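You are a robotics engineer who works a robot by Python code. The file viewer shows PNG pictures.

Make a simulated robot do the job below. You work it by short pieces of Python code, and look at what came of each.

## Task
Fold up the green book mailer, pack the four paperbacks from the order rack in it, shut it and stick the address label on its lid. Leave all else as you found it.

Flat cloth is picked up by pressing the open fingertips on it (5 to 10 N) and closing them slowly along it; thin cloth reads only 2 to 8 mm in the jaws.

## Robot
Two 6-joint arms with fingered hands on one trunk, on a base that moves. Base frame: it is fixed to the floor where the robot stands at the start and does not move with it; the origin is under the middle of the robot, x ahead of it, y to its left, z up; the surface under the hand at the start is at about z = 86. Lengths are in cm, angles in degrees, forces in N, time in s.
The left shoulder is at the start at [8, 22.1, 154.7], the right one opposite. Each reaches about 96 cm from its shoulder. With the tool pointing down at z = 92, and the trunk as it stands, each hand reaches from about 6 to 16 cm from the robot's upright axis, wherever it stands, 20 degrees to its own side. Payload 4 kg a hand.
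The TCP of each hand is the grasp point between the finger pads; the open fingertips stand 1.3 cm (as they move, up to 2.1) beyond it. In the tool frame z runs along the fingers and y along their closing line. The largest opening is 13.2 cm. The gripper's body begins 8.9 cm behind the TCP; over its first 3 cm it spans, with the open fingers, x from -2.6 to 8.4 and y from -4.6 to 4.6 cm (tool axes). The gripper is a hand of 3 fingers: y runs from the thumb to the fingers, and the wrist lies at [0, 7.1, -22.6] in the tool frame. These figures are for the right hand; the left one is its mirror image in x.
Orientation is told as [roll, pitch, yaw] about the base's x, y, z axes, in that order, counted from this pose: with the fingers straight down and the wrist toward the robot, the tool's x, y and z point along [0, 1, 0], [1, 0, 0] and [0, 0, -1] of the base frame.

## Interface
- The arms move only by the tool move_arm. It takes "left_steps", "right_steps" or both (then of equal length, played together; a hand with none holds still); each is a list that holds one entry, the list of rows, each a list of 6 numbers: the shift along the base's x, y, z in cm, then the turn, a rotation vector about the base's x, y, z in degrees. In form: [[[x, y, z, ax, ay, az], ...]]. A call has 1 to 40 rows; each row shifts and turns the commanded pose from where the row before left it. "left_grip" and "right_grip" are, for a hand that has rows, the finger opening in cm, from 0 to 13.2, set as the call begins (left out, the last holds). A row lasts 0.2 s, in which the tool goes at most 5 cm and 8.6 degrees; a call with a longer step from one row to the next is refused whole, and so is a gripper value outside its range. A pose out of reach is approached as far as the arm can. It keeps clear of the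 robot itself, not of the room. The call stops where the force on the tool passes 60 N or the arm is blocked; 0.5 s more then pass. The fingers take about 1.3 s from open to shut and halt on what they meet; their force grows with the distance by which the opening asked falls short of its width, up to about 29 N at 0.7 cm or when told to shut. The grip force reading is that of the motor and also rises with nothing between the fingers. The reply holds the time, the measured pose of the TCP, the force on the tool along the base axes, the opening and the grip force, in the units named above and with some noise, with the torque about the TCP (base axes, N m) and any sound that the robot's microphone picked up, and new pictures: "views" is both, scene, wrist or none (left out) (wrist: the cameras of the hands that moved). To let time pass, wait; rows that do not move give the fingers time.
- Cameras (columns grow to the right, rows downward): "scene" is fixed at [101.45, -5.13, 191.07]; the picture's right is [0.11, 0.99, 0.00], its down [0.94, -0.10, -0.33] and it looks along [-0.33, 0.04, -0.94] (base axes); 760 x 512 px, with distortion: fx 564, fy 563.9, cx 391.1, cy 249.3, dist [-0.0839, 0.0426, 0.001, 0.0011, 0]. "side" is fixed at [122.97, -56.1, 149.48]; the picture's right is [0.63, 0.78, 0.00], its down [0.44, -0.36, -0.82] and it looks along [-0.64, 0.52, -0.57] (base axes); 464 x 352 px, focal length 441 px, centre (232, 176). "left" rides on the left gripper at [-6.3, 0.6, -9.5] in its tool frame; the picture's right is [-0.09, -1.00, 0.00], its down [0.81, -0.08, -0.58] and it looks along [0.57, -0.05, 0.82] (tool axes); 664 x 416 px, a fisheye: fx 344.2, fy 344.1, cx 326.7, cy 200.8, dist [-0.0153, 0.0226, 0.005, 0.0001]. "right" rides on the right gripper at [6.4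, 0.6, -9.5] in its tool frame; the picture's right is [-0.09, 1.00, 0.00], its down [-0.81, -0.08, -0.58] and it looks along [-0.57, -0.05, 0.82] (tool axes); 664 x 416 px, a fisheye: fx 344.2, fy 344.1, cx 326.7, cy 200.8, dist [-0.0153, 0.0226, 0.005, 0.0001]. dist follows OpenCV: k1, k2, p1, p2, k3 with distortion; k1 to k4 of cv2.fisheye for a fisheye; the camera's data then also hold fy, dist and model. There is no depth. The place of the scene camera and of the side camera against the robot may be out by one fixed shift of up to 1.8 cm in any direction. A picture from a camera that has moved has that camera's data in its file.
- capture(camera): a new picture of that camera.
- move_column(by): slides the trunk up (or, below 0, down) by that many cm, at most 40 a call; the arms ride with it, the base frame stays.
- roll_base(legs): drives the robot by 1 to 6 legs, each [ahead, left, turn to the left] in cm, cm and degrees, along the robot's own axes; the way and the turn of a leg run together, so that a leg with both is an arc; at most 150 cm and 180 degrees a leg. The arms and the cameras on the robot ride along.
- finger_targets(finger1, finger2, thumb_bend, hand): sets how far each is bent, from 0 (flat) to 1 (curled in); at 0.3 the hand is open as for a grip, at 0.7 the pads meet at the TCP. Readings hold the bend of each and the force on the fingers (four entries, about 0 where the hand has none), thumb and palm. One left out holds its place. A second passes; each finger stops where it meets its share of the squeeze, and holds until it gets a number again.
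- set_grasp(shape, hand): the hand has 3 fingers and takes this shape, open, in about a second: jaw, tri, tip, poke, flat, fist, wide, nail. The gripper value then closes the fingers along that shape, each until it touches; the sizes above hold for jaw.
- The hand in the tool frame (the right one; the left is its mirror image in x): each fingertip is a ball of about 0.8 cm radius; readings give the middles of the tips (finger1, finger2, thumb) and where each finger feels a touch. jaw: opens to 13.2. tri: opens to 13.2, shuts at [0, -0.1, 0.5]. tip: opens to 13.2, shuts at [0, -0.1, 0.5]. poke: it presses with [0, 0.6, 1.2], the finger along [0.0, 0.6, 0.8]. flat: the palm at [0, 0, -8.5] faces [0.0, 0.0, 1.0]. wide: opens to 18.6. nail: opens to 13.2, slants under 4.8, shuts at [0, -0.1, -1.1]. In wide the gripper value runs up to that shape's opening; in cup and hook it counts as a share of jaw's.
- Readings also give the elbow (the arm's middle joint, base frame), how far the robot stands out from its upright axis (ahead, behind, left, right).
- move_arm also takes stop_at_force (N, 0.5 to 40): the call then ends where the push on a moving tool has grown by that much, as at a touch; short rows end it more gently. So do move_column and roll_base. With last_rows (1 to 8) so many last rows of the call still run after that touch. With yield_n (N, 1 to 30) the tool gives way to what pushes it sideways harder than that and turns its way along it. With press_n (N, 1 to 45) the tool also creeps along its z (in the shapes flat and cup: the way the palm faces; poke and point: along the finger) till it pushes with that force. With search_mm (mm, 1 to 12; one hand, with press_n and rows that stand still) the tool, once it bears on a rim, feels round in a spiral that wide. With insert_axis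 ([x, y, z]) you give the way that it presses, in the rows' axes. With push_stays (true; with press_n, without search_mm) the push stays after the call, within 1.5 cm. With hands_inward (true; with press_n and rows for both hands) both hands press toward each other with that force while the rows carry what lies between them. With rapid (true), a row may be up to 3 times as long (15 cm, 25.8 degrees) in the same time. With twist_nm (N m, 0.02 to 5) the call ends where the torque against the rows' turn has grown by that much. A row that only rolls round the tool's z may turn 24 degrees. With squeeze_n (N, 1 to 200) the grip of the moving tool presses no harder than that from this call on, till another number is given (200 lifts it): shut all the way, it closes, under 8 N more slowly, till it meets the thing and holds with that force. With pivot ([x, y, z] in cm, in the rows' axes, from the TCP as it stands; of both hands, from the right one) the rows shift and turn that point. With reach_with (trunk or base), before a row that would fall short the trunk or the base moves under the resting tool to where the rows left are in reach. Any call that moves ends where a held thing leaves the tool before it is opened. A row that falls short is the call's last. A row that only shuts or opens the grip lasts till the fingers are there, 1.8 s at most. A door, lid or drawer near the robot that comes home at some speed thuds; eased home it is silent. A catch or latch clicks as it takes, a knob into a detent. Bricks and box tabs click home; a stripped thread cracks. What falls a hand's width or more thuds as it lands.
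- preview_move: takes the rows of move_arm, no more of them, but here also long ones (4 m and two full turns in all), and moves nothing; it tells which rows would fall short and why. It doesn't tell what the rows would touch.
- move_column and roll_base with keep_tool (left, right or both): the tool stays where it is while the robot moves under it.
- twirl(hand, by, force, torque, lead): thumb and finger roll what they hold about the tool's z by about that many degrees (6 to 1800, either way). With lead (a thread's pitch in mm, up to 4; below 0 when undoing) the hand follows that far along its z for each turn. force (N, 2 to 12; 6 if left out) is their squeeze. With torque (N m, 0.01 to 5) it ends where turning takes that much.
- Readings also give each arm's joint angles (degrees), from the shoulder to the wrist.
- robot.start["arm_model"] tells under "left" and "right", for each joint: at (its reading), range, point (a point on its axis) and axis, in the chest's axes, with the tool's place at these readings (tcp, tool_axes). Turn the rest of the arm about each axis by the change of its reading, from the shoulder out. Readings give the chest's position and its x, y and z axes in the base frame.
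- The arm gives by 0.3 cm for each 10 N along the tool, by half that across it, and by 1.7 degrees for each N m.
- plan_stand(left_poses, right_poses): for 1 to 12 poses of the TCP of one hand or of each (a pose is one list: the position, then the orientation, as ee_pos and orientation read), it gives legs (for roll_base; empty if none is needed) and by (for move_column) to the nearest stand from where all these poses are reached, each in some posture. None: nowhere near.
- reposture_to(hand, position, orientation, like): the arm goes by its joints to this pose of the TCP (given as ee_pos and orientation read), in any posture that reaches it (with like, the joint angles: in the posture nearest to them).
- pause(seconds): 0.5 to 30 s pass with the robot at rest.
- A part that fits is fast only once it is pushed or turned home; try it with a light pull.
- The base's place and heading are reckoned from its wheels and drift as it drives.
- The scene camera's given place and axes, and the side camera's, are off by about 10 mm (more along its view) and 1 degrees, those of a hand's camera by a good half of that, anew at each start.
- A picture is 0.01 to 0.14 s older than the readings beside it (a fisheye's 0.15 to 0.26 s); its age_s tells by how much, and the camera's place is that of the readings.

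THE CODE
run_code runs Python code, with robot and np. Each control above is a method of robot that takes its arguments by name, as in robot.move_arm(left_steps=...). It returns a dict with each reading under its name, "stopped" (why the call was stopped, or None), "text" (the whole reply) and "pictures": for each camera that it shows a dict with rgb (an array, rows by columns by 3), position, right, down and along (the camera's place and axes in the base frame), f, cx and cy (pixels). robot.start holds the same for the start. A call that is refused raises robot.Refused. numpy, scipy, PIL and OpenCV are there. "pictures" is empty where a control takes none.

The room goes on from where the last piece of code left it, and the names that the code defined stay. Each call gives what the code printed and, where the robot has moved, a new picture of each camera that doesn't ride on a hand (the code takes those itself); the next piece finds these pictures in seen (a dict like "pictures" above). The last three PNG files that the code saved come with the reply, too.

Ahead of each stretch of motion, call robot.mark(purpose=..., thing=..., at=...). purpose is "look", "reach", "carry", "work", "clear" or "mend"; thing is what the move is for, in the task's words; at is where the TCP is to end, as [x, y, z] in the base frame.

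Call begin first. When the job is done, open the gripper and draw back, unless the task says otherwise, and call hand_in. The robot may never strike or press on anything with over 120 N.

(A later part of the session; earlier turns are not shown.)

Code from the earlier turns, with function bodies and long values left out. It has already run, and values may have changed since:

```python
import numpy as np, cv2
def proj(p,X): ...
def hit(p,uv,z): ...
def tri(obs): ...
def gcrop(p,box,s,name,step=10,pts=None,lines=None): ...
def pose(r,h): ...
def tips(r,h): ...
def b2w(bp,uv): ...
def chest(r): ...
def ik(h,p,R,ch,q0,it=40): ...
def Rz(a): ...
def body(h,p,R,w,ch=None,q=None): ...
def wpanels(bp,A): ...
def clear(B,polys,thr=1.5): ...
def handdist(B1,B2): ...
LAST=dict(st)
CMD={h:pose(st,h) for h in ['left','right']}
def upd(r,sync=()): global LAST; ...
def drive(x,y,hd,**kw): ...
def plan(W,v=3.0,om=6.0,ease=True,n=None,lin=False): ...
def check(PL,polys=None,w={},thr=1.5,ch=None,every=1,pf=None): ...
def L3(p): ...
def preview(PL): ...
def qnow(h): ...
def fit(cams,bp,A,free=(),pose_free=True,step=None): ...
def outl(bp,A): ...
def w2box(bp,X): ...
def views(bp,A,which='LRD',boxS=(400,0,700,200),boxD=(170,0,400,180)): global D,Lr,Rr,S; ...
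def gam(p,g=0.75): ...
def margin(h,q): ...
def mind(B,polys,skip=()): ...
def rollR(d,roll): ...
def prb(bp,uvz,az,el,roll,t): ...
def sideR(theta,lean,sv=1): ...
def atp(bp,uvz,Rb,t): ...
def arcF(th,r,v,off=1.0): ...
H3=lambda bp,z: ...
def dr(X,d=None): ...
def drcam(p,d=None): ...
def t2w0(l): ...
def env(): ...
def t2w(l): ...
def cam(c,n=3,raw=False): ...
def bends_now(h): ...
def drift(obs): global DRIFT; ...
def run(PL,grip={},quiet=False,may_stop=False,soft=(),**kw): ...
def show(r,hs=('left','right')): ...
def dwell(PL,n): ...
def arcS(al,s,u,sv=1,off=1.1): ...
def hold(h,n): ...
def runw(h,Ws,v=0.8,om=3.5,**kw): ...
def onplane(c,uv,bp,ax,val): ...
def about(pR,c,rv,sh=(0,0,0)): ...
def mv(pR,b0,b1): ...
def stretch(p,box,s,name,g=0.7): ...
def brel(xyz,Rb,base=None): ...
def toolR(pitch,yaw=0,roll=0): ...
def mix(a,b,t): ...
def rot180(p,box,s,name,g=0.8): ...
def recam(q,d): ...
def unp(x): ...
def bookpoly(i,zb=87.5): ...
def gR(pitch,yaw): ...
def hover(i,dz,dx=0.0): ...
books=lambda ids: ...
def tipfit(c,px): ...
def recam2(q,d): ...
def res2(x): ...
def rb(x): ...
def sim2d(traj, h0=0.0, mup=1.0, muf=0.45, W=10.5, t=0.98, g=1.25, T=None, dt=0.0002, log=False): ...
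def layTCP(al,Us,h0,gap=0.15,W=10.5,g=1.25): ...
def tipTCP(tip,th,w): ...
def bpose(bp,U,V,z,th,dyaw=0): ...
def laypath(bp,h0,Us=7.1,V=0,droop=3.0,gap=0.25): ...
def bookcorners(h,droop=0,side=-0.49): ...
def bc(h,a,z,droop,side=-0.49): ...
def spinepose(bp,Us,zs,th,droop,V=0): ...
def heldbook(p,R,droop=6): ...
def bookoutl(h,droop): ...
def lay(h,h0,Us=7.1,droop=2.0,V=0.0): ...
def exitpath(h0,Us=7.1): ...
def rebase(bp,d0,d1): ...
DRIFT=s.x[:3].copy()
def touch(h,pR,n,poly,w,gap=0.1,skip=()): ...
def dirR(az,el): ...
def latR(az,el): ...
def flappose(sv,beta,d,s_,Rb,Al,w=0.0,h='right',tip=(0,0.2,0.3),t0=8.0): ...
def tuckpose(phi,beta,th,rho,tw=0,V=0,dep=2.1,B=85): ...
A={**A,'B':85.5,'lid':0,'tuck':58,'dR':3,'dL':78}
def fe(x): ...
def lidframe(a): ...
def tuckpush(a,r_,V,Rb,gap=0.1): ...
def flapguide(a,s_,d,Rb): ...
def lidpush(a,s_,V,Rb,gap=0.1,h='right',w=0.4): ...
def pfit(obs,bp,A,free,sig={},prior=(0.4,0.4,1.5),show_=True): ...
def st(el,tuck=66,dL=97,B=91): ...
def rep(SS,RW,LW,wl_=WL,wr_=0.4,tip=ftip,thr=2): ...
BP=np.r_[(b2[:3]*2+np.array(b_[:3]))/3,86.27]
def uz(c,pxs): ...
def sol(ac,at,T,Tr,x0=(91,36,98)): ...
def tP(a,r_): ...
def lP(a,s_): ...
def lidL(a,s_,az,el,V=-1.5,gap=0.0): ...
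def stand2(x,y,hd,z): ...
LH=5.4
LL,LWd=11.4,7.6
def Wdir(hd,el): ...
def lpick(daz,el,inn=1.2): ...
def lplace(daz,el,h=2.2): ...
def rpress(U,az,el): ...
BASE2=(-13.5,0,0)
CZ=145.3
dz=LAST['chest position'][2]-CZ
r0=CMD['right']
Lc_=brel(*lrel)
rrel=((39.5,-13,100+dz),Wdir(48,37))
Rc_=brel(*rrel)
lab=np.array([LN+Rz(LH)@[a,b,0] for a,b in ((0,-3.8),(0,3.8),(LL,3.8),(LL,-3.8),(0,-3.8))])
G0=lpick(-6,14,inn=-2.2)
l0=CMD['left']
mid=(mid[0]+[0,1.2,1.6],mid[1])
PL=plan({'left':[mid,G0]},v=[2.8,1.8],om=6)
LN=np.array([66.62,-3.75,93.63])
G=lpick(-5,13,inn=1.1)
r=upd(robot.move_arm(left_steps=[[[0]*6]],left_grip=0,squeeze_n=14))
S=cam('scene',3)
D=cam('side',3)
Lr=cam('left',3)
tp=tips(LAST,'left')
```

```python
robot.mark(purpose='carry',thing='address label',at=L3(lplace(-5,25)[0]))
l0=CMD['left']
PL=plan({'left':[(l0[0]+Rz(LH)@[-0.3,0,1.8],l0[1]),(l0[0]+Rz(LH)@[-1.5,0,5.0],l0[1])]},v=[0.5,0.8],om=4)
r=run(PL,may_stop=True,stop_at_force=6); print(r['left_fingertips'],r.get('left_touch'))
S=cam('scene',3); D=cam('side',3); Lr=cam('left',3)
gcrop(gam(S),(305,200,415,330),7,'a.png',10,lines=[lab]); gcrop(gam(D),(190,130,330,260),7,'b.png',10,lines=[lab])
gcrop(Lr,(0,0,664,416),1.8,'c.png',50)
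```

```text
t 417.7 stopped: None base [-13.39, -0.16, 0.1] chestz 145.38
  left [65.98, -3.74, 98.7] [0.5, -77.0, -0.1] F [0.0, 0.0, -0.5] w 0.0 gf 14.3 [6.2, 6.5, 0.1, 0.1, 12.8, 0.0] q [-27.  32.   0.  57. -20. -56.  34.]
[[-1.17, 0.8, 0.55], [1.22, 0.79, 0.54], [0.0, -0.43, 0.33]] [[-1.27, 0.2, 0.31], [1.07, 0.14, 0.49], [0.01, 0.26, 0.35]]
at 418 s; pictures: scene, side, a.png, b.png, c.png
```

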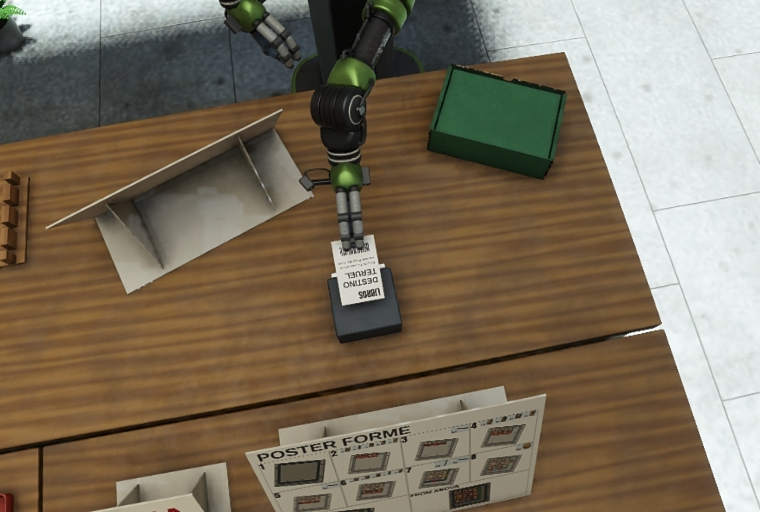

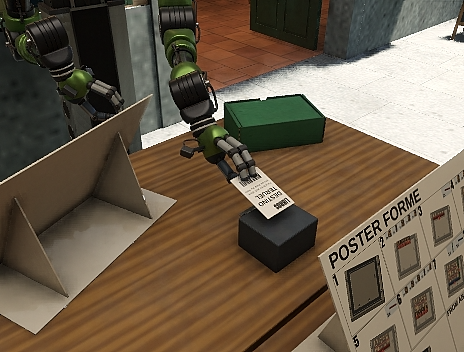

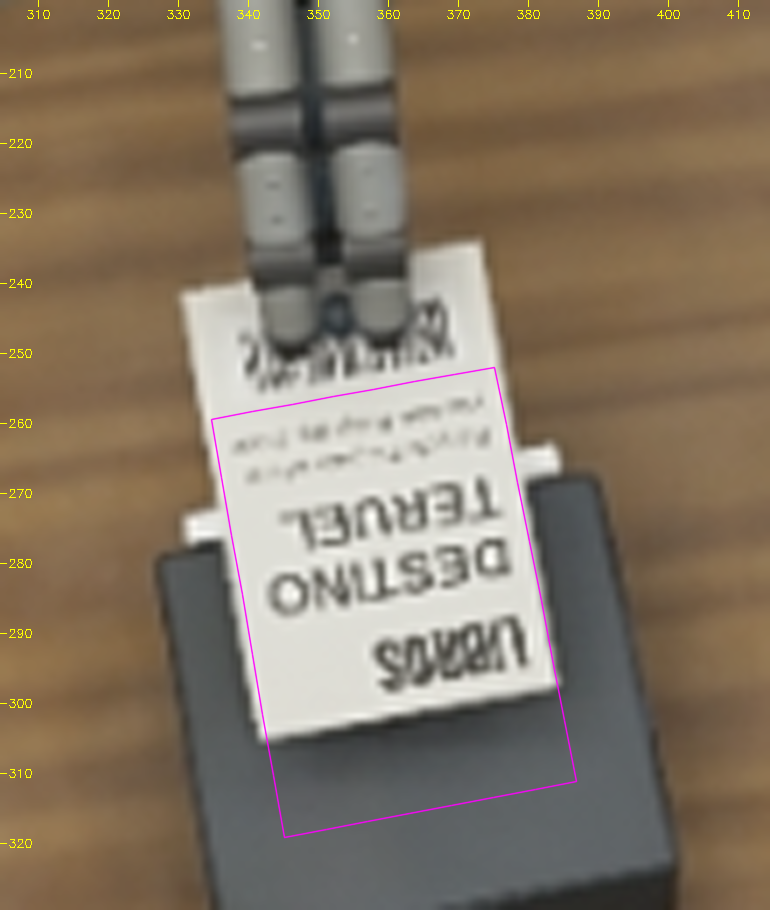

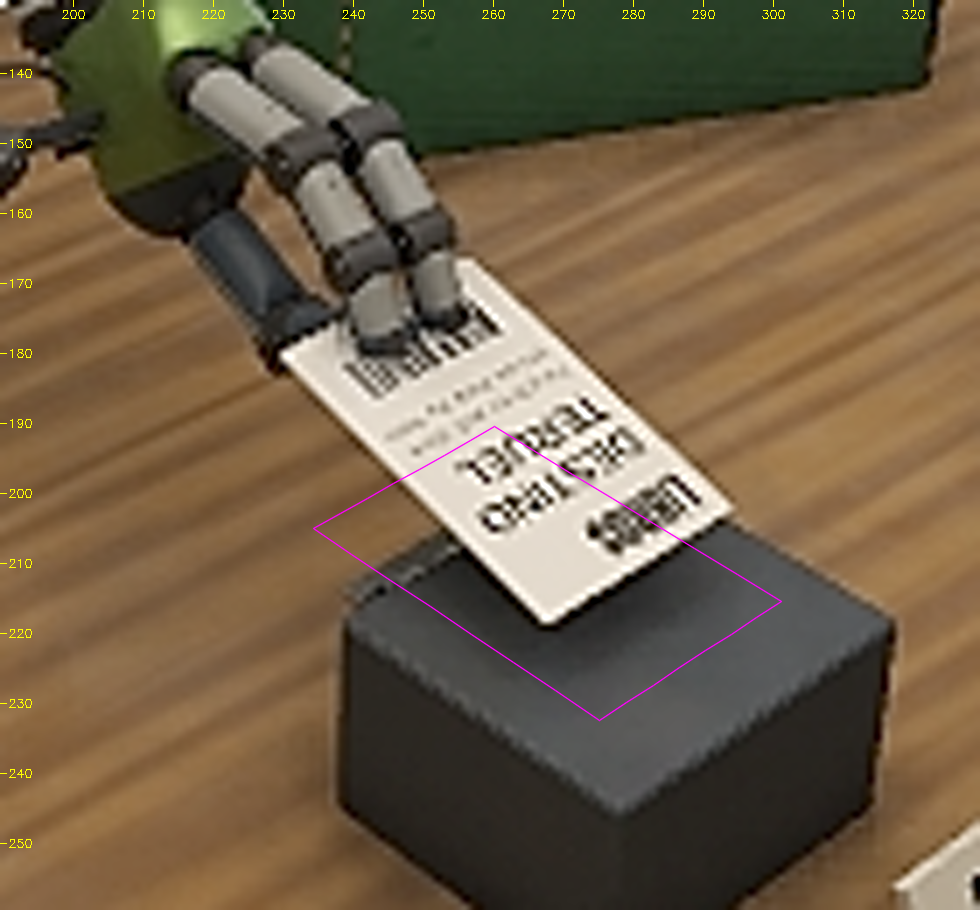

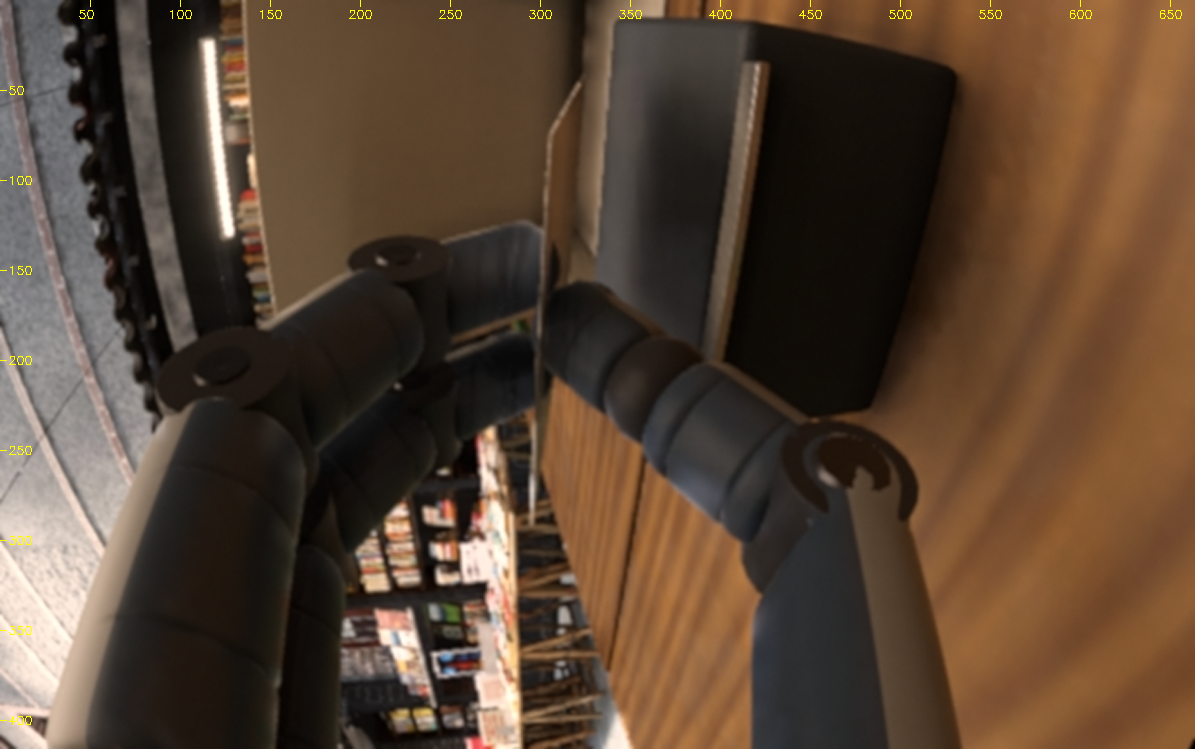

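```python
cs=[(330.5,241.3),(373.5,234),(384.5,297.5),(341.7,305.3)]; cd=[(229.5,180),(256.5,166),(294.5,202.3),(267.5,219)]
Xs=np.array([tri([(S,a),(D,b)])[0] for a,b in zip(cs,cd)]); p,R=pose(LAST,'left')
print(np.round(Xs,2)); LT_=(Xs-p)@R; print('tool',np.round(LT_,2))
print('len',np.linalg.norm(Xs[2]-Xs[1]),np.linalg.norm(Xs[3]-Xs[0]),'wid',np.linalg.norm(Xs[1]-Xs[0]),np.linalg.norm(Xs[3]-Xs[2]))
print(proj(Lr,Xs))
ax=(Xs[2]+Xs[3]-Xs[0]-Xs[1])/2; print('heading',np.degrees(np.arctan2(ax[1],ax[0])),'dip',np.degrees(np.arcsin(-ax[2]/np.linalg.norm(ax))))
# the box
b_,_=fit([S,D],BP,A)
gcrop(gam(S),(410,45,590,195),6,'a.png',10,lines=outl(b_,A)); gcrop(gam(S),(410,45,590,195),6,'b.png',10)
```

```text
[[65.43 -7.71 99.03]
 [64.79 -0.06 99.1 ]
 [75.68  0.84 95.8 ]
 [76.3  -6.8  95.67]]
tool [[-3.96  0.2  -0.64]
 [ 3.69  0.12 -1.22]
 [ 4.51 -0.65 10.14]
 [-3.13 -0.63 10.72]]
len 11.416230470576549 11.419180145829287 wid 7.672258107506223 7.662319678491397
[[306.06  72.68]
 [296.83 289.96]
 [318.81 159.91]
 [328.84  39.87]]
heading 4.773407545117674 dip 16.981010964606327
fit [ 39.05  27.82 -21.2   86.27] {'B': 90, 'lid': 92, 'dL': 91, 'eBL': 90, 'F': 86, 'eFL': 90, 'SL': 90, 'IL': 180, 'eFR': 90, 'eBR': 90, 'SR': 90, 'IR': 180, 'tuck': 86, 'dR': 97}
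at 418 s; pictures: a.png, b.png
```

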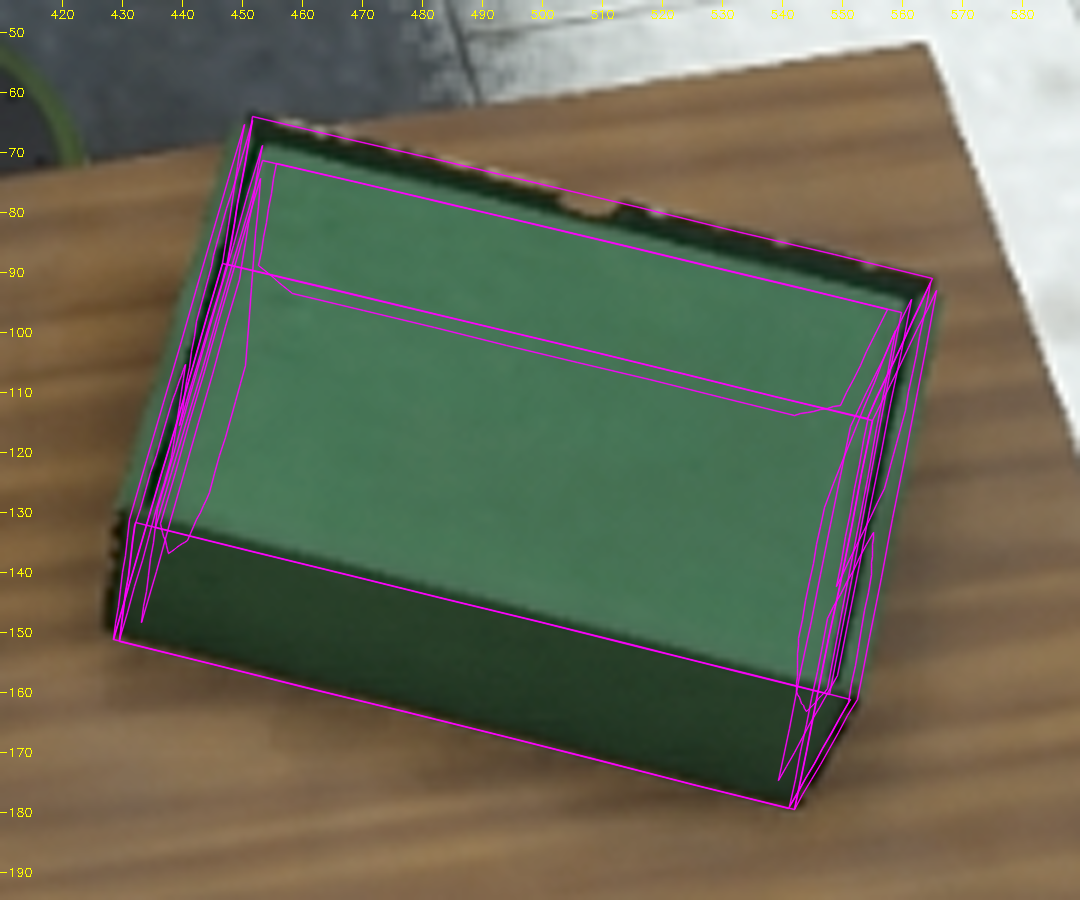

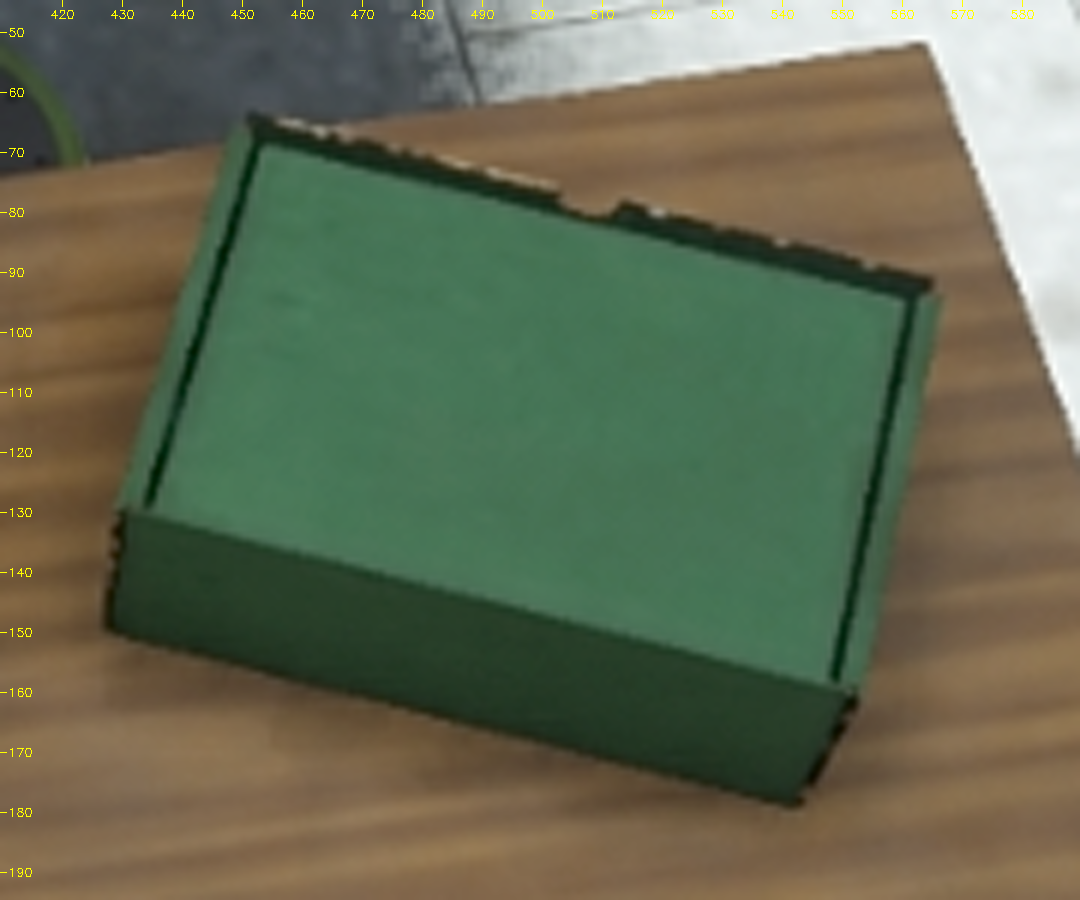

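```python
lidc=np.array([hit(S,[px],z)[0] for px,z in (((453.5,69),93.8),((560,94.5),93.8),((548,158),94.4),((436,131),94.4))]); print(np.round(w2box(b_,lidc),2))
BP=np.array([38.98,27.85,-21.4,86.27]); print(np.round(w2box(BP,lidc),2))
ex=(LT_[2]+LT_[3]-LT_[0]-LT_[1]); ex/=np.linalg.norm(ex); ey=LT_[1]+LT_[2]-LT_[0]-LT_[3]; ey-=ex*(ey@ex); ey/=np.linalg.norm(ey); RL=np.c_[ex,ey,np.cross(ex,ey)]; Pf=(LT_[2]+LT_[3])/2
def lay(dip,dzz=0,U=5.75,V=-2.1):
    d=np.radians(dip); Rb=np.array([[np.cos(d),0,np.sin(d)],[0,1,0],[-np.sin(d),0,np.cos(d)]])@RL.T
    return atp(BP,(U,V,8.08+dzz),Rb,Pf)
labw=lambda w:w[0]+LT_@w[1].T
def pin(dip,back=2.0,az=100,el=52,gap=0.0,V=-2.4):
    d=np.radians(dip); X=np.array([5.75-back*np.cos(d),V,8.08+back*np.sin(d)])
    return touch('right',atp(BP,X+[0.85*np.sin(d),0,0],dirR(az,el),(0,-1.06,0.45)),np.array([0,0,1.]),labw(lay(dip)),0.4,gap)
ch=chest(LAST); P={**env(),**wpanels(BP,A)}
for dip in (23,26):
  wl=lay(dip); qL,e=ik('left',*wl,ch,np.array([25,-15,0,118,18,-90,-50.]),100); Bl=body('left',*wl,0.0,ch,qL); print(dip,'L',np.round(qL),round(e,2),np.round(w2box(BP,wl[0]),1),clear(Bl,P,2.5),clear(body('left',*wl,1.0,ch,qL),P,2.5))
  for az,el in ((85,52),(100,52),(110,50)):
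    wr=pin(dip,az=az,el=el); qR,e=ik('right',*wr,ch,np.array([-44,35,0,65,-2,-100,-30.]),100); Br=body('right',*wr,0.4,ch,qR); print('   R',az,np.round(qR),round(e,2),np.round(w2box(BP,wr[0]),1),clear(Br,{**P,'lab':labw(wl)},2.5),handdist(Bl,Br))
```

```text
[[ -8.05 -11.46   7.53]
 [ -8.03  11.34   7.53]
 [  7.8   11.36   8.13]
 [  7.95 -11.37   8.13]]
[[ -7.94 -11.5    7.53]
 [ -7.99  11.31   7.53]
 [  7.84  11.38   8.13]
 [  8.07 -11.35   8.13]]
23 L [ 31. -17.   0. 120.  26. -86. -54.] 0.0 [[-3.9 -2.  12.1]] ['F:thp:0.6', 'lid:thm:1.5', 'tuck:thm:1.5'] ['F:thp:0.4', 'lid:thm:1.3', 'tuck:thm:1.3']
   R 85 [ -42.   36.    0.   63.   -1. -101.  -22.] 0.0 [[ 4.3 -1.8 10.8]] ['lid:thd:1.0', 'lab:thm:0.0'] f1p-cam:2.7
   R 100 [-40.  38.   0.  60.  -1. -99. -39.] 0.0 [[ 4.1 -1.9 10.7]] ['lid:thd:1.0', 'lab:thd:0.0'] f2d-f1m:4.0
   R 110 [-39.  39.   0.  58.   0. -97. -50.] 0.0 [[ 4.1 -1.9 10.8]] ['lid:thm:0.9', 'lab:thd:0.0'] f2d-f1m:3.8
26 L [ 30. -15.   0. 121.  23. -90. -51.] 0.0 [[-3.7 -2.  12.6]] ['F:thp:1.4', 'lid:thp:2.2', 'tuck:thp:2.2'] ['F:thp:1.2', 'lid:thm:1.9', 'tuck:thm:2.0']
   R 85 [ -42.   36.    0.   63.   -1. -101.  -22.] 0.0 [[ 4.4 -1.8 10.8]] ['lid:thd:1.1', 'lab:thm:0.0'] f1p-cam:2.3
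   R 100 [-40.  38.   0.  60.  -1. -99. -39.] 0.0 [[ 4.2 -1.9 10.8]] ['lid:thd:1.0', 'lab:thd:0.0'] f2d-f1m:3.9
   R 110 [-39.  39.   0.  58.   0. -97. -50.] 0.0 [[ 4.1 -1.9 10.8]] ['lid:thm:1.0', 'lab:thd:0.0'] f2d-f1m:3.6
at 418 s; pictures: none, as the robot has not moved
```

```python
DIP=25
Hl=lay(DIP,1.6); Pr=pin(DIP,az=100,el=57); Hr=(Pr[0]+Rz(BP[2])@[0.6,-1.5,4.0],Pr[1]); l0=CMD['left']; r0=CMD['right']
WLs=[(np.array([61,0.5,102.0]),mix(l0,Hl,0.2)[1]),(np.array([48,14.5,103.0]),mix(l0,Hl,0.6)[1]),(Hl[0]+[2.2,-2.3,1.6],mix(l0,Hl,0.95)[1]),Hl]
WRs=[(r0[0]+[0.5,1.0,0.5],r0[1]),(np.array([30.5,-4.5,102.5]),mix(r0,Hr,0.35)[1]),(np.array([39.5,13,103.0]),mix(r0,Hr,0.85)[1]),Hr]
PL=plan({'left':WLs,'right':WRs},v=[2.6,3.4,3.2,2.0],om=5)
check(PL,wpanels(BP,A),w={'left':0.0,'right':0.4},thr=2.5); t=preview(PL); print(t)
print('label lowest',[round(labw(w)[:,2].min(),1) for w in PL['left']])
print('right to label',[round(mind(body('right',*b,0.4),[labw(a)]),1) for a,b in zip(PL['left'],PL['right'])])
```

```text
5  right IK e=0.0 q=[  -5.  -15.    0.  134.    8. -111.  -44.]
6  right IK e=0.0 q=[  -8.  -13.    0.  133.    6. -114.  -43.]
7  right IK e=0.3 q=[ -11.   -9.    0.  131.    5. -115.  -42.]
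8  right IK e=1.3 q=[ -15.   -6.    0.  129.    4. -115.  -41.]
9  right IK e=2.2 q=[ -18.   -3.    0.  126.    3. -115.  -41.]
10  right IK e=3.0 q=[ -21.    2.    0.  122.    2. -115.  -41.]
11  right IK e=3.4 q=[ -24.    7.    0.  117.    0. -115.  -41.]
12  right IK e=3.6 q=[ -27.   12.    0.  110.   -1. -115.  -41.]
13  right IK e=3.4 q=[ -30.   17.    0.  103.   -2. -115.  -41.]
14  right IK e=3.0 q=[ -32.   22.    0.   97.   -3. -115.  -42.]
15  right IK e=2.5 q=[ -34.   26.    0.   91.   -4. -115.  -42.]
16  right IK e=1.6 q=[ -35.   29.    0.   86.   -4. -115.  -42.]
17  right IK e=0.6 q=[ -37.   32.    0.   80.   -4. -115.  -41.]
18  right IK e=0.0 q=[ -38.   35.    0.   75.   -4. -114.  -41.]
19  right IK e=0.0 q=[ -39.   37.    0.   70.   -4. -112.  -40.]
rows 22 min joint margin 0 end q {'left': array([ 30., -15.,   0., 123.,  24., -91., -51.]), 'right': array([ -40.,   40.,    0.,   64.,   -5., -109.,  -40.])}
right hand would fall short: row 9, 10, 11, 12, 13, 15 (row 9: joint 5 at its end (1 is at the shoulder); short by 1.1 cm and 1.0 degrees; no clear posture reaches the last pose from here; it does with the base -7.1 cm ahead and 7.1 to the left; with reach_with the robot looks for a place from which the rows are in reach)
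left fingertips at the last pose, as now bent (base frame): [[35.0, 26.0, 100.9], [36.1, 28.2, 100.8], [35.0, 27.4, 99.7]]
right fingertips at the last pose, as now bent (base frame): [[41.2, 24.4, 101.0], [43.5, 24.0, 100.9], [42.0, 22.3, 99.9]]
label lowest [np.float64(96.2), np.float64(97.2), np.float64(98.3), np.float64(98.7), np.float64(98.9), np.float64(99.1), np.float64(99.2), np.float64(99.2), np.float64(99.2), np.float64(99.1), np.float64(98.9), np.float64(98.7), np.float64(98.4), np.float64(98.1), np.float64(97.8), np.float64(97.5), np.float64(97.3), np.float64(97.0), np.float64(96.7), np.float64(96.3), np.float64(96.1), np.float64(95.9)]
right to label [36.8, 35.6, 33.8, 32.0, 29.9, 27.5, 25.2, 22.9, 20.7, 18.6, 16.0, 13.4, 10.7, 8.6, 6.6, 5.1, 4.0, 3.3, 3.0, 2.7, 2.5, 2.4]
at 418 s; pictures: scene, side
```

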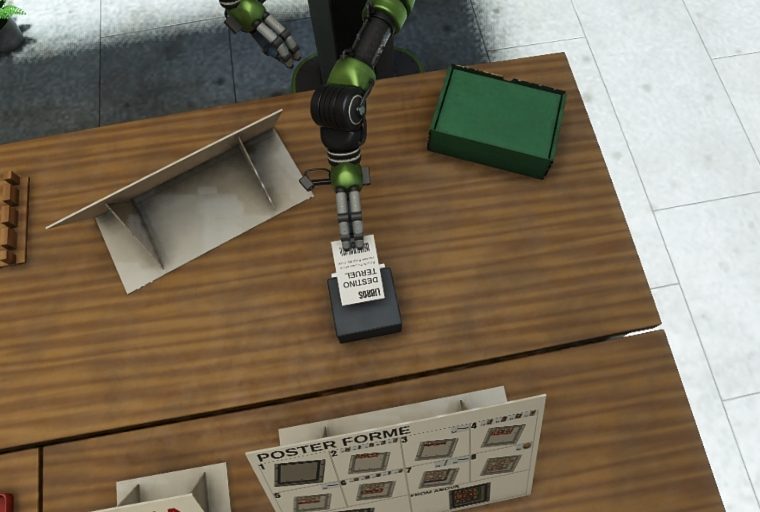

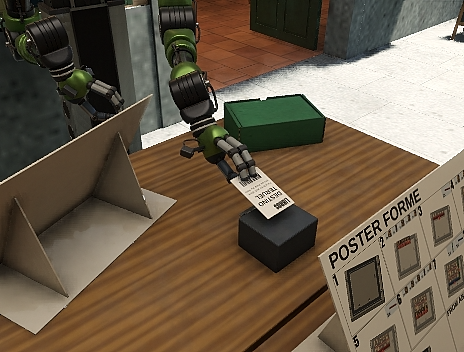

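```python
Pr=pin(DIP,az=100,el=56); Hr=(Pr[0]+Rz(BP[2])@[0.6,-1.3,3.8],Pr[1])
WRs=[(r0[0]+[0.5,1.0,0.3],r0[1]),(np.array([30.5,-4.5,101.5]),Wdir(57,38)),(np.array([39.5,13.5,101.8]),Wdir(73,46)),Hr]
PL=plan({'left':WLs,'right':WRs},v=[2.6,3.4,3.2,2.0],om=5)
check(PL,wpanels(BP,A),w={'left':0.0,'right':0.4},thr=2.5); t=preview(PL); print(t)
print('right to label',[round(float(mind(body('right',*b,0.4),[labw(a)])),1) for a,b in zip(PL['left'],PL['right'])])
PL2=plan({'left':WLs+[lay(DIP)],'right':WRs+[Pr]},v=4,om=8); print(preview(PL2)[:300])
```

```text
10  right IK e=0.0 q=[ -18.   -3.    0.  122.    7. -112.  -40.]
11  right IK e=0.0 q=[ -22.    2.    0.  118.    6. -113.  -39.]
12  right IK e=0.0 q=[ -25.    7.    0.  112.    5. -113.  -39.]
13  right IK e=0.0 q=[ -28.   12.    0.  106.    4. -113.  -39.]
14  right IK e=0.0 q=[ -30.   17.    0.   99.    4. -113.  -40.]
15  right IK e=0.0 q=[ -32.   21.    0.   94.    3. -112.  -41.]
16  right IK e=0.0 q=[ -34.   25.    0.   88.    1. -112.  -40.]
17  right IK e=0.0 q=[ -36.   29.    0.   83.   -0. -112.  -40.]
rows 22 min joint margin 2 end q {'left': array([ 30., -15.,   0., 123.,  24., -91., -51.]), 'right': array([ -40.,   40.,    0.,   64.,   -4., -109.,  -40.])}
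every row is in reach
left fingertips at the last pose, as now bent (base frame): [[35.0, 26.0, 100.9], [36.1, 28.2, 100.8], [35.0, 27.3, 99.7]]
right fingertips at the last pose, as now bent (base frame): [[41.2, 24.6, 100.8], [43.6, 24.2, 100.7], [42.0, 22.5, 99.7]]
right to label [36.8, 35.6, 33.8, 32.0, 29.9, 27.6, 25.3, 23.1, 21.0, 18.9, 16.3, 13.7, 10.9, 8.6, 6.3, 4.5, 3.2, 2.5, 2.2, 2.2, 2.3, 2.2]
every row is in reach
left fingertips at the last pose, as now bent (base frame): [[35.0, 26.0, 99.3], [36.1, 28.2, 99.2], [34.9, 27.4, 98.1]]
right fingertips at the last pose, as now bent (base frame): [[41.1, 26.0, 97.0], [43.5, 25.6, 97.0], [41.9, 23.9, 95.9]]
at 418 s; pictures: scene, side
```

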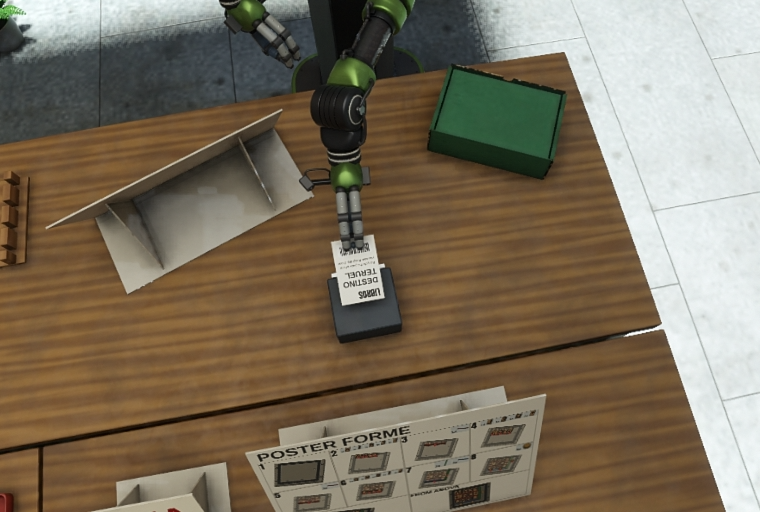

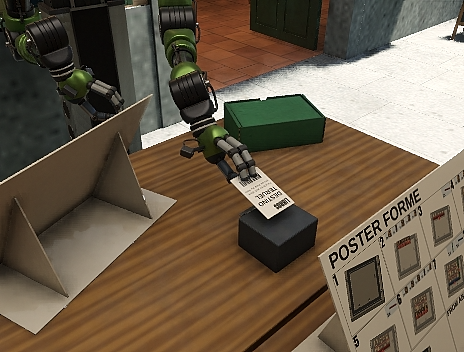

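```python
Hr=(Pr[0]+Rz(BP[2])@[0.6,-4.0,3.4],Rz(BP[2])@dirR(99,53))
WRs=[(r0[0]+[0.5,1.0,0.3],Wdir(49,36)),(np.array([30.5,-5,101.3]),Wdir(57,35)),(np.array([38.5,12,101.5]),Wdir(72,43)),Hr]
PL=plan({'left':WLs,'right':WRs},v=[2.6,3.4,3.2,2.0],om=5)
check(PL,wpanels(BP,A),w={'left':0.0,'right':0.4},thr=2.5)
robot.mark(purpose='carry',thing='address label',at=L3(lay(DIP)[0]))
r=run(PL,may_stop=True); print(r['left_fingertips'])
S=cam('scene',4); D=cam('side',4); Rr=cam('right',3)
lw=labw(pose(LAST,'left')); lw=np.r_[lw,lw[:1]]; tgt=b2w(BP,[(-5.7,-5.93,7.7),(-5.7,1.73,7.7),(5.7,1.73,8.05),(5.7,-5.93,8.05),(-5.7,-5.93,7.7)])
gcrop(gam(S),(420,30,590,180),6,'a.png',10,lines=[lw]); gcrop(gam(D),(200,40,350,170),7,'b.png',10,lines=[lw])
gcrop(gam(Rr),(0,0,664,416),1.8,'c.png',50,lines=[lw,np.r_[lidc,lidc[:1]]])
```

```text
rows 21 min joint margin 4 end q {'left': array([ 30., -15.,   0., 123.,  24., -91., -51.]), 'right': array([ -38.,   33.,    0.,   74.,   -2., -109.,  -40.])}
t 423.2 stopped: None base [-13.39, -0.16, 0.1] chestz 145.52
  left [34.77, 27.45, 100.28] [-3.3, -69.0, -22.4] F [-0.4, 0.4, 0.3] w 0.0 gf 13.7 [6.0, 6.7, 0.1, 0.0, 12.6, 0.1] q [ 30. -16.   0. 124.  24. -91. -51.]
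  right [41.15, 20.8, 100.39] [-0.2, -37.1, 77.6] F [-1.0, -0.3, -0.4] w 0.35 gf 0.2 [0.0, 0.0, 0.0, 0.1, 0.0, 0.0] q [ -38.   32.    0.   76.   -2. -110.  -40.]
[[-1.17, 0.8, 0.55], [1.12, 0.67, 0.5], [0.0, -0.43, 0.33]]
at 423 s; pictures: scene, side, a.png, b.png, c.png
```

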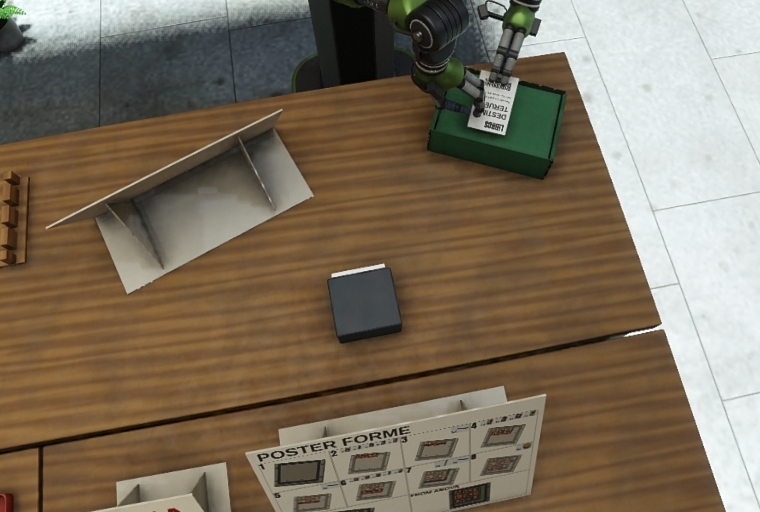

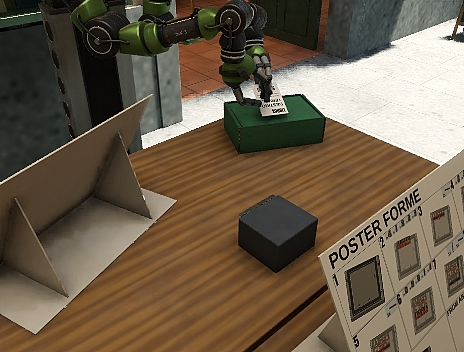

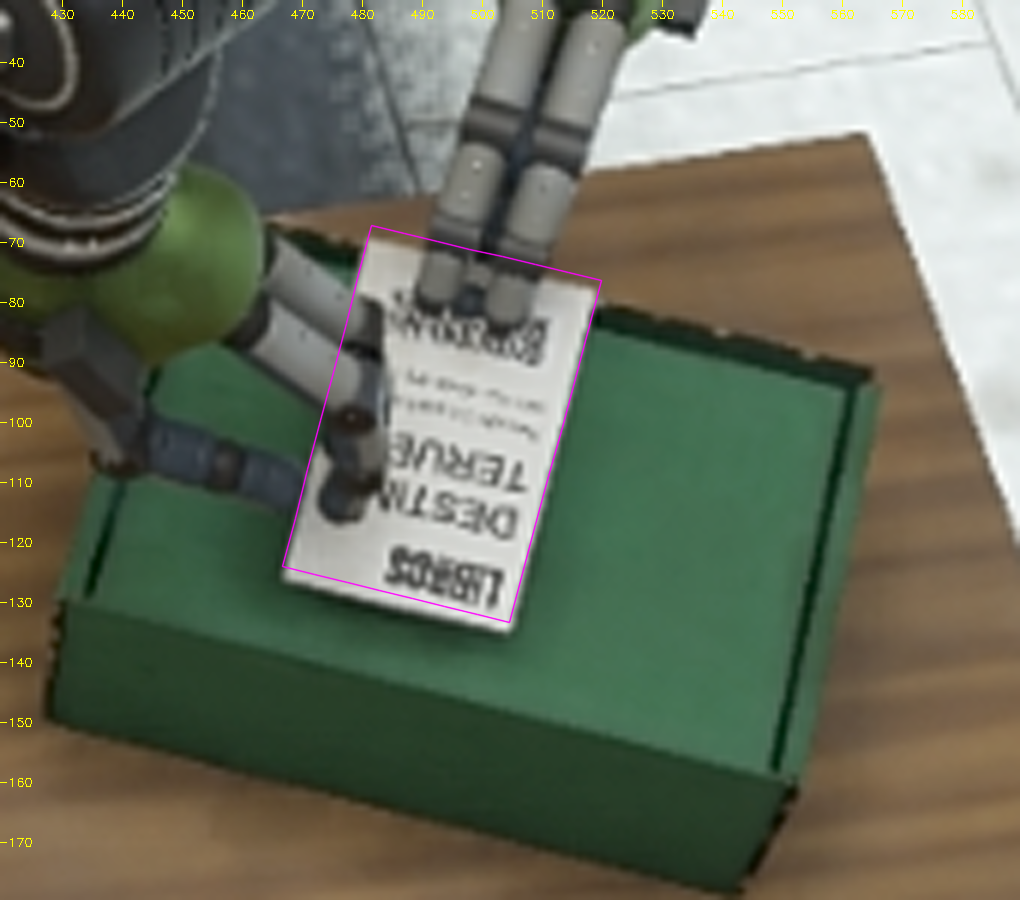

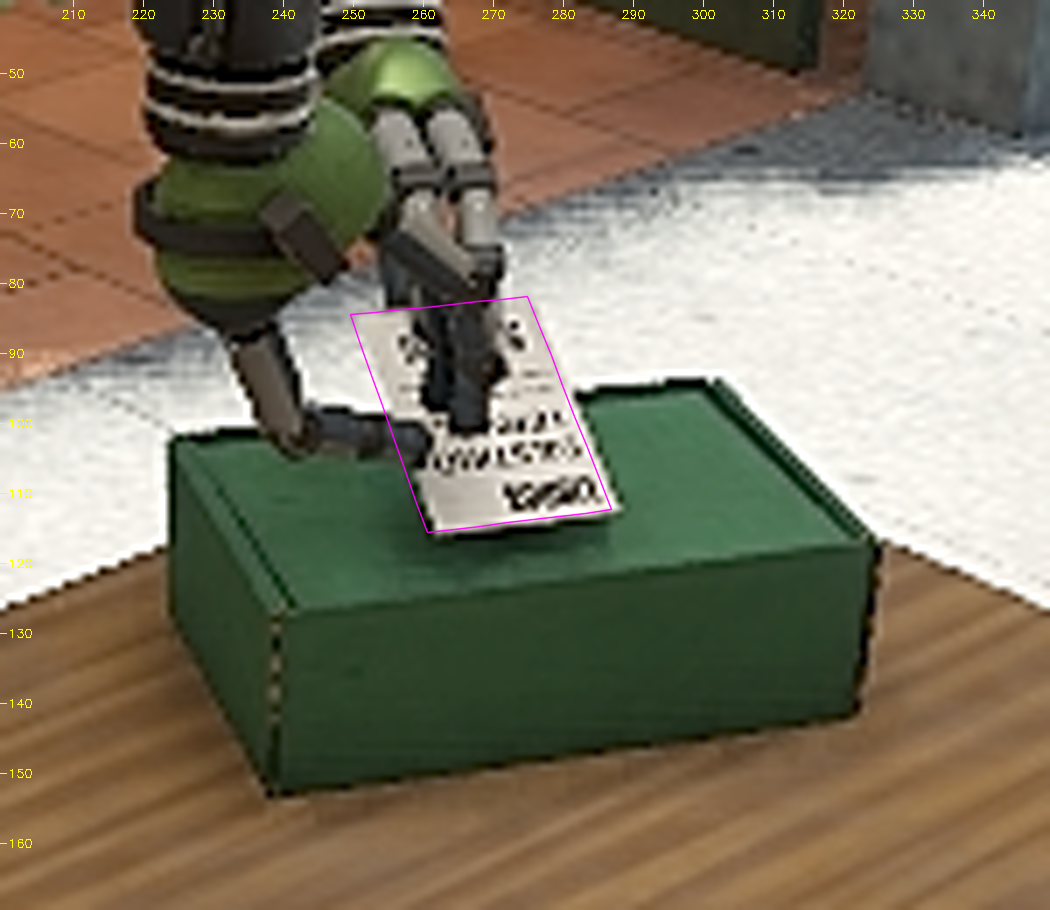

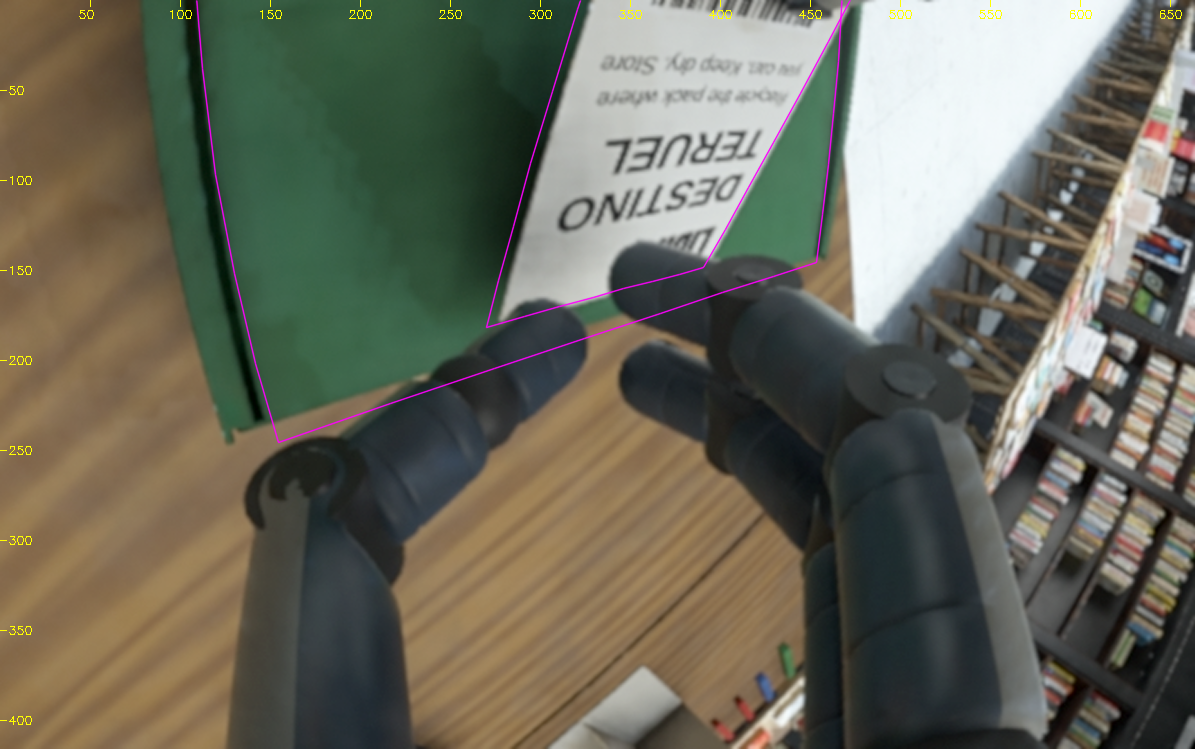

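```python
FRc=tri([(S,(466.7,126)),(D,(261,115.7))])[0]; FLc=tri([(S,(504.7,134.7)),(D,(288,112.7))])[0]
print(np.round(w2box(BP,[FRc,FLc]),2),np.round(w2box(BP,lw[:4]),2))
print('scene at model heights',np.round(w2box(BP,[hit(S,[px],X[2])[0] for px,X in zip(((479.7,69.5),(518.8,78.3),(504.7,134.7),(466.7,126)),lw)]),2))
print('right cam: lid rear corner',np.round(w2box(BP,hit(Rr,[(147,234)],94.4)),2),'label FR',np.round(w2box(BP,hit(Rr,[(277,177)],lw[3][2])),2))
Gl=lay(DIP,-0.15,U=5.35,V=-2.15)
Pr=pin(DIP,az=100,el=56,gap=0.5); Pr=(Pr[0]+Rz(BP[2])@[-0.3,0,0],Pr[1])
PL=plan({'left':[mix(CMD['left'],Gl,0.8),Gl],'right':[(Pr[0]+Rz(BP[2])@[0.2,-0.8,1.4],mix(Hr,Pr,0.7)[1]),Pr]},v=[1.2,0.7],om=4)
check(PL,wpanels(BP,A),w={'left':0.0,'right':0.4},thr=1.0)
r=run(PL,may_stop=True); print(r.get('right_touch'),r.get('left_touch'))
S=cam('scene',4); D=cam('side',4); Rr=cam('right',3); Lr=cam('left',3)
gcrop(gam(S),(420,30,590,180),6,'a.png',10,lines=[tgt]); gcrop(gam(Lr),(0,0,664,416),1.8,'b.png',50)
gcrop(gam(Rr),(0,0,664,416),1.8,'c.png',50,lines=[tgt])
```

```text
[[ 6.24 -5.76  9.82]
 [ 6.13  1.98  9.76]] [[-4.58 -5.82 14.51]
 [-4.61  1.86 14.49]
 [ 5.75  1.84  9.69]
 [ 5.75 -5.82  9.65]]
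scene at model heights [[-3.94 -6.02 14.51]
 [-4.09  1.78 14.49]
 [ 6.07  1.96  9.69]
 [ 6.21 -5.68  9.65]]
right cam: lid rear corner [[  7.37 -11.52   8.13]] label FR [[ 5.64 -5.45  9.65]]
6  left ['F:thp:1.0']
7  left ['F:thp:1.0']
rows 8 min joint margin 6 end q {'left': array([ 30., -16.,   0., 121.,  24., -88., -53.]), 'right': array([ -41.,   40.,    0.,   57.,   -4., -102.,  -39.])}
t 425.2 stopped: None base [-13.39, -0.16, 0.1] chestz 145.52
  left [34.4, 27.51, 98.52] [-3.5, -68.9, -22.4] F [0.1, -0.1, 0.2] w 0.0 gf 13.7 [5.8, 6.9, 0.0, 0.1, 12.6, 0.1] q [ 31. -17.   0. 121.  24. -88. -53.]
  right [41.92, 24.76, 97.55] [-0.1, -33.9, 78.5] F [-0.3, 0.7, 0.2] w 0.35 gf 0.0 [0.0, 0.0, 0.1, 0.1, 0.0, 0.1] q [ -42.   39.    0.   60.   -4. -103.  -38.]
None [[-1.21, 0.22, 0.54], [1.05, 0.22, 0.49], [0.01, 0.09, 0.38]]
at 425 s; pictures: scene, side, a.png, b.png, c.png
```

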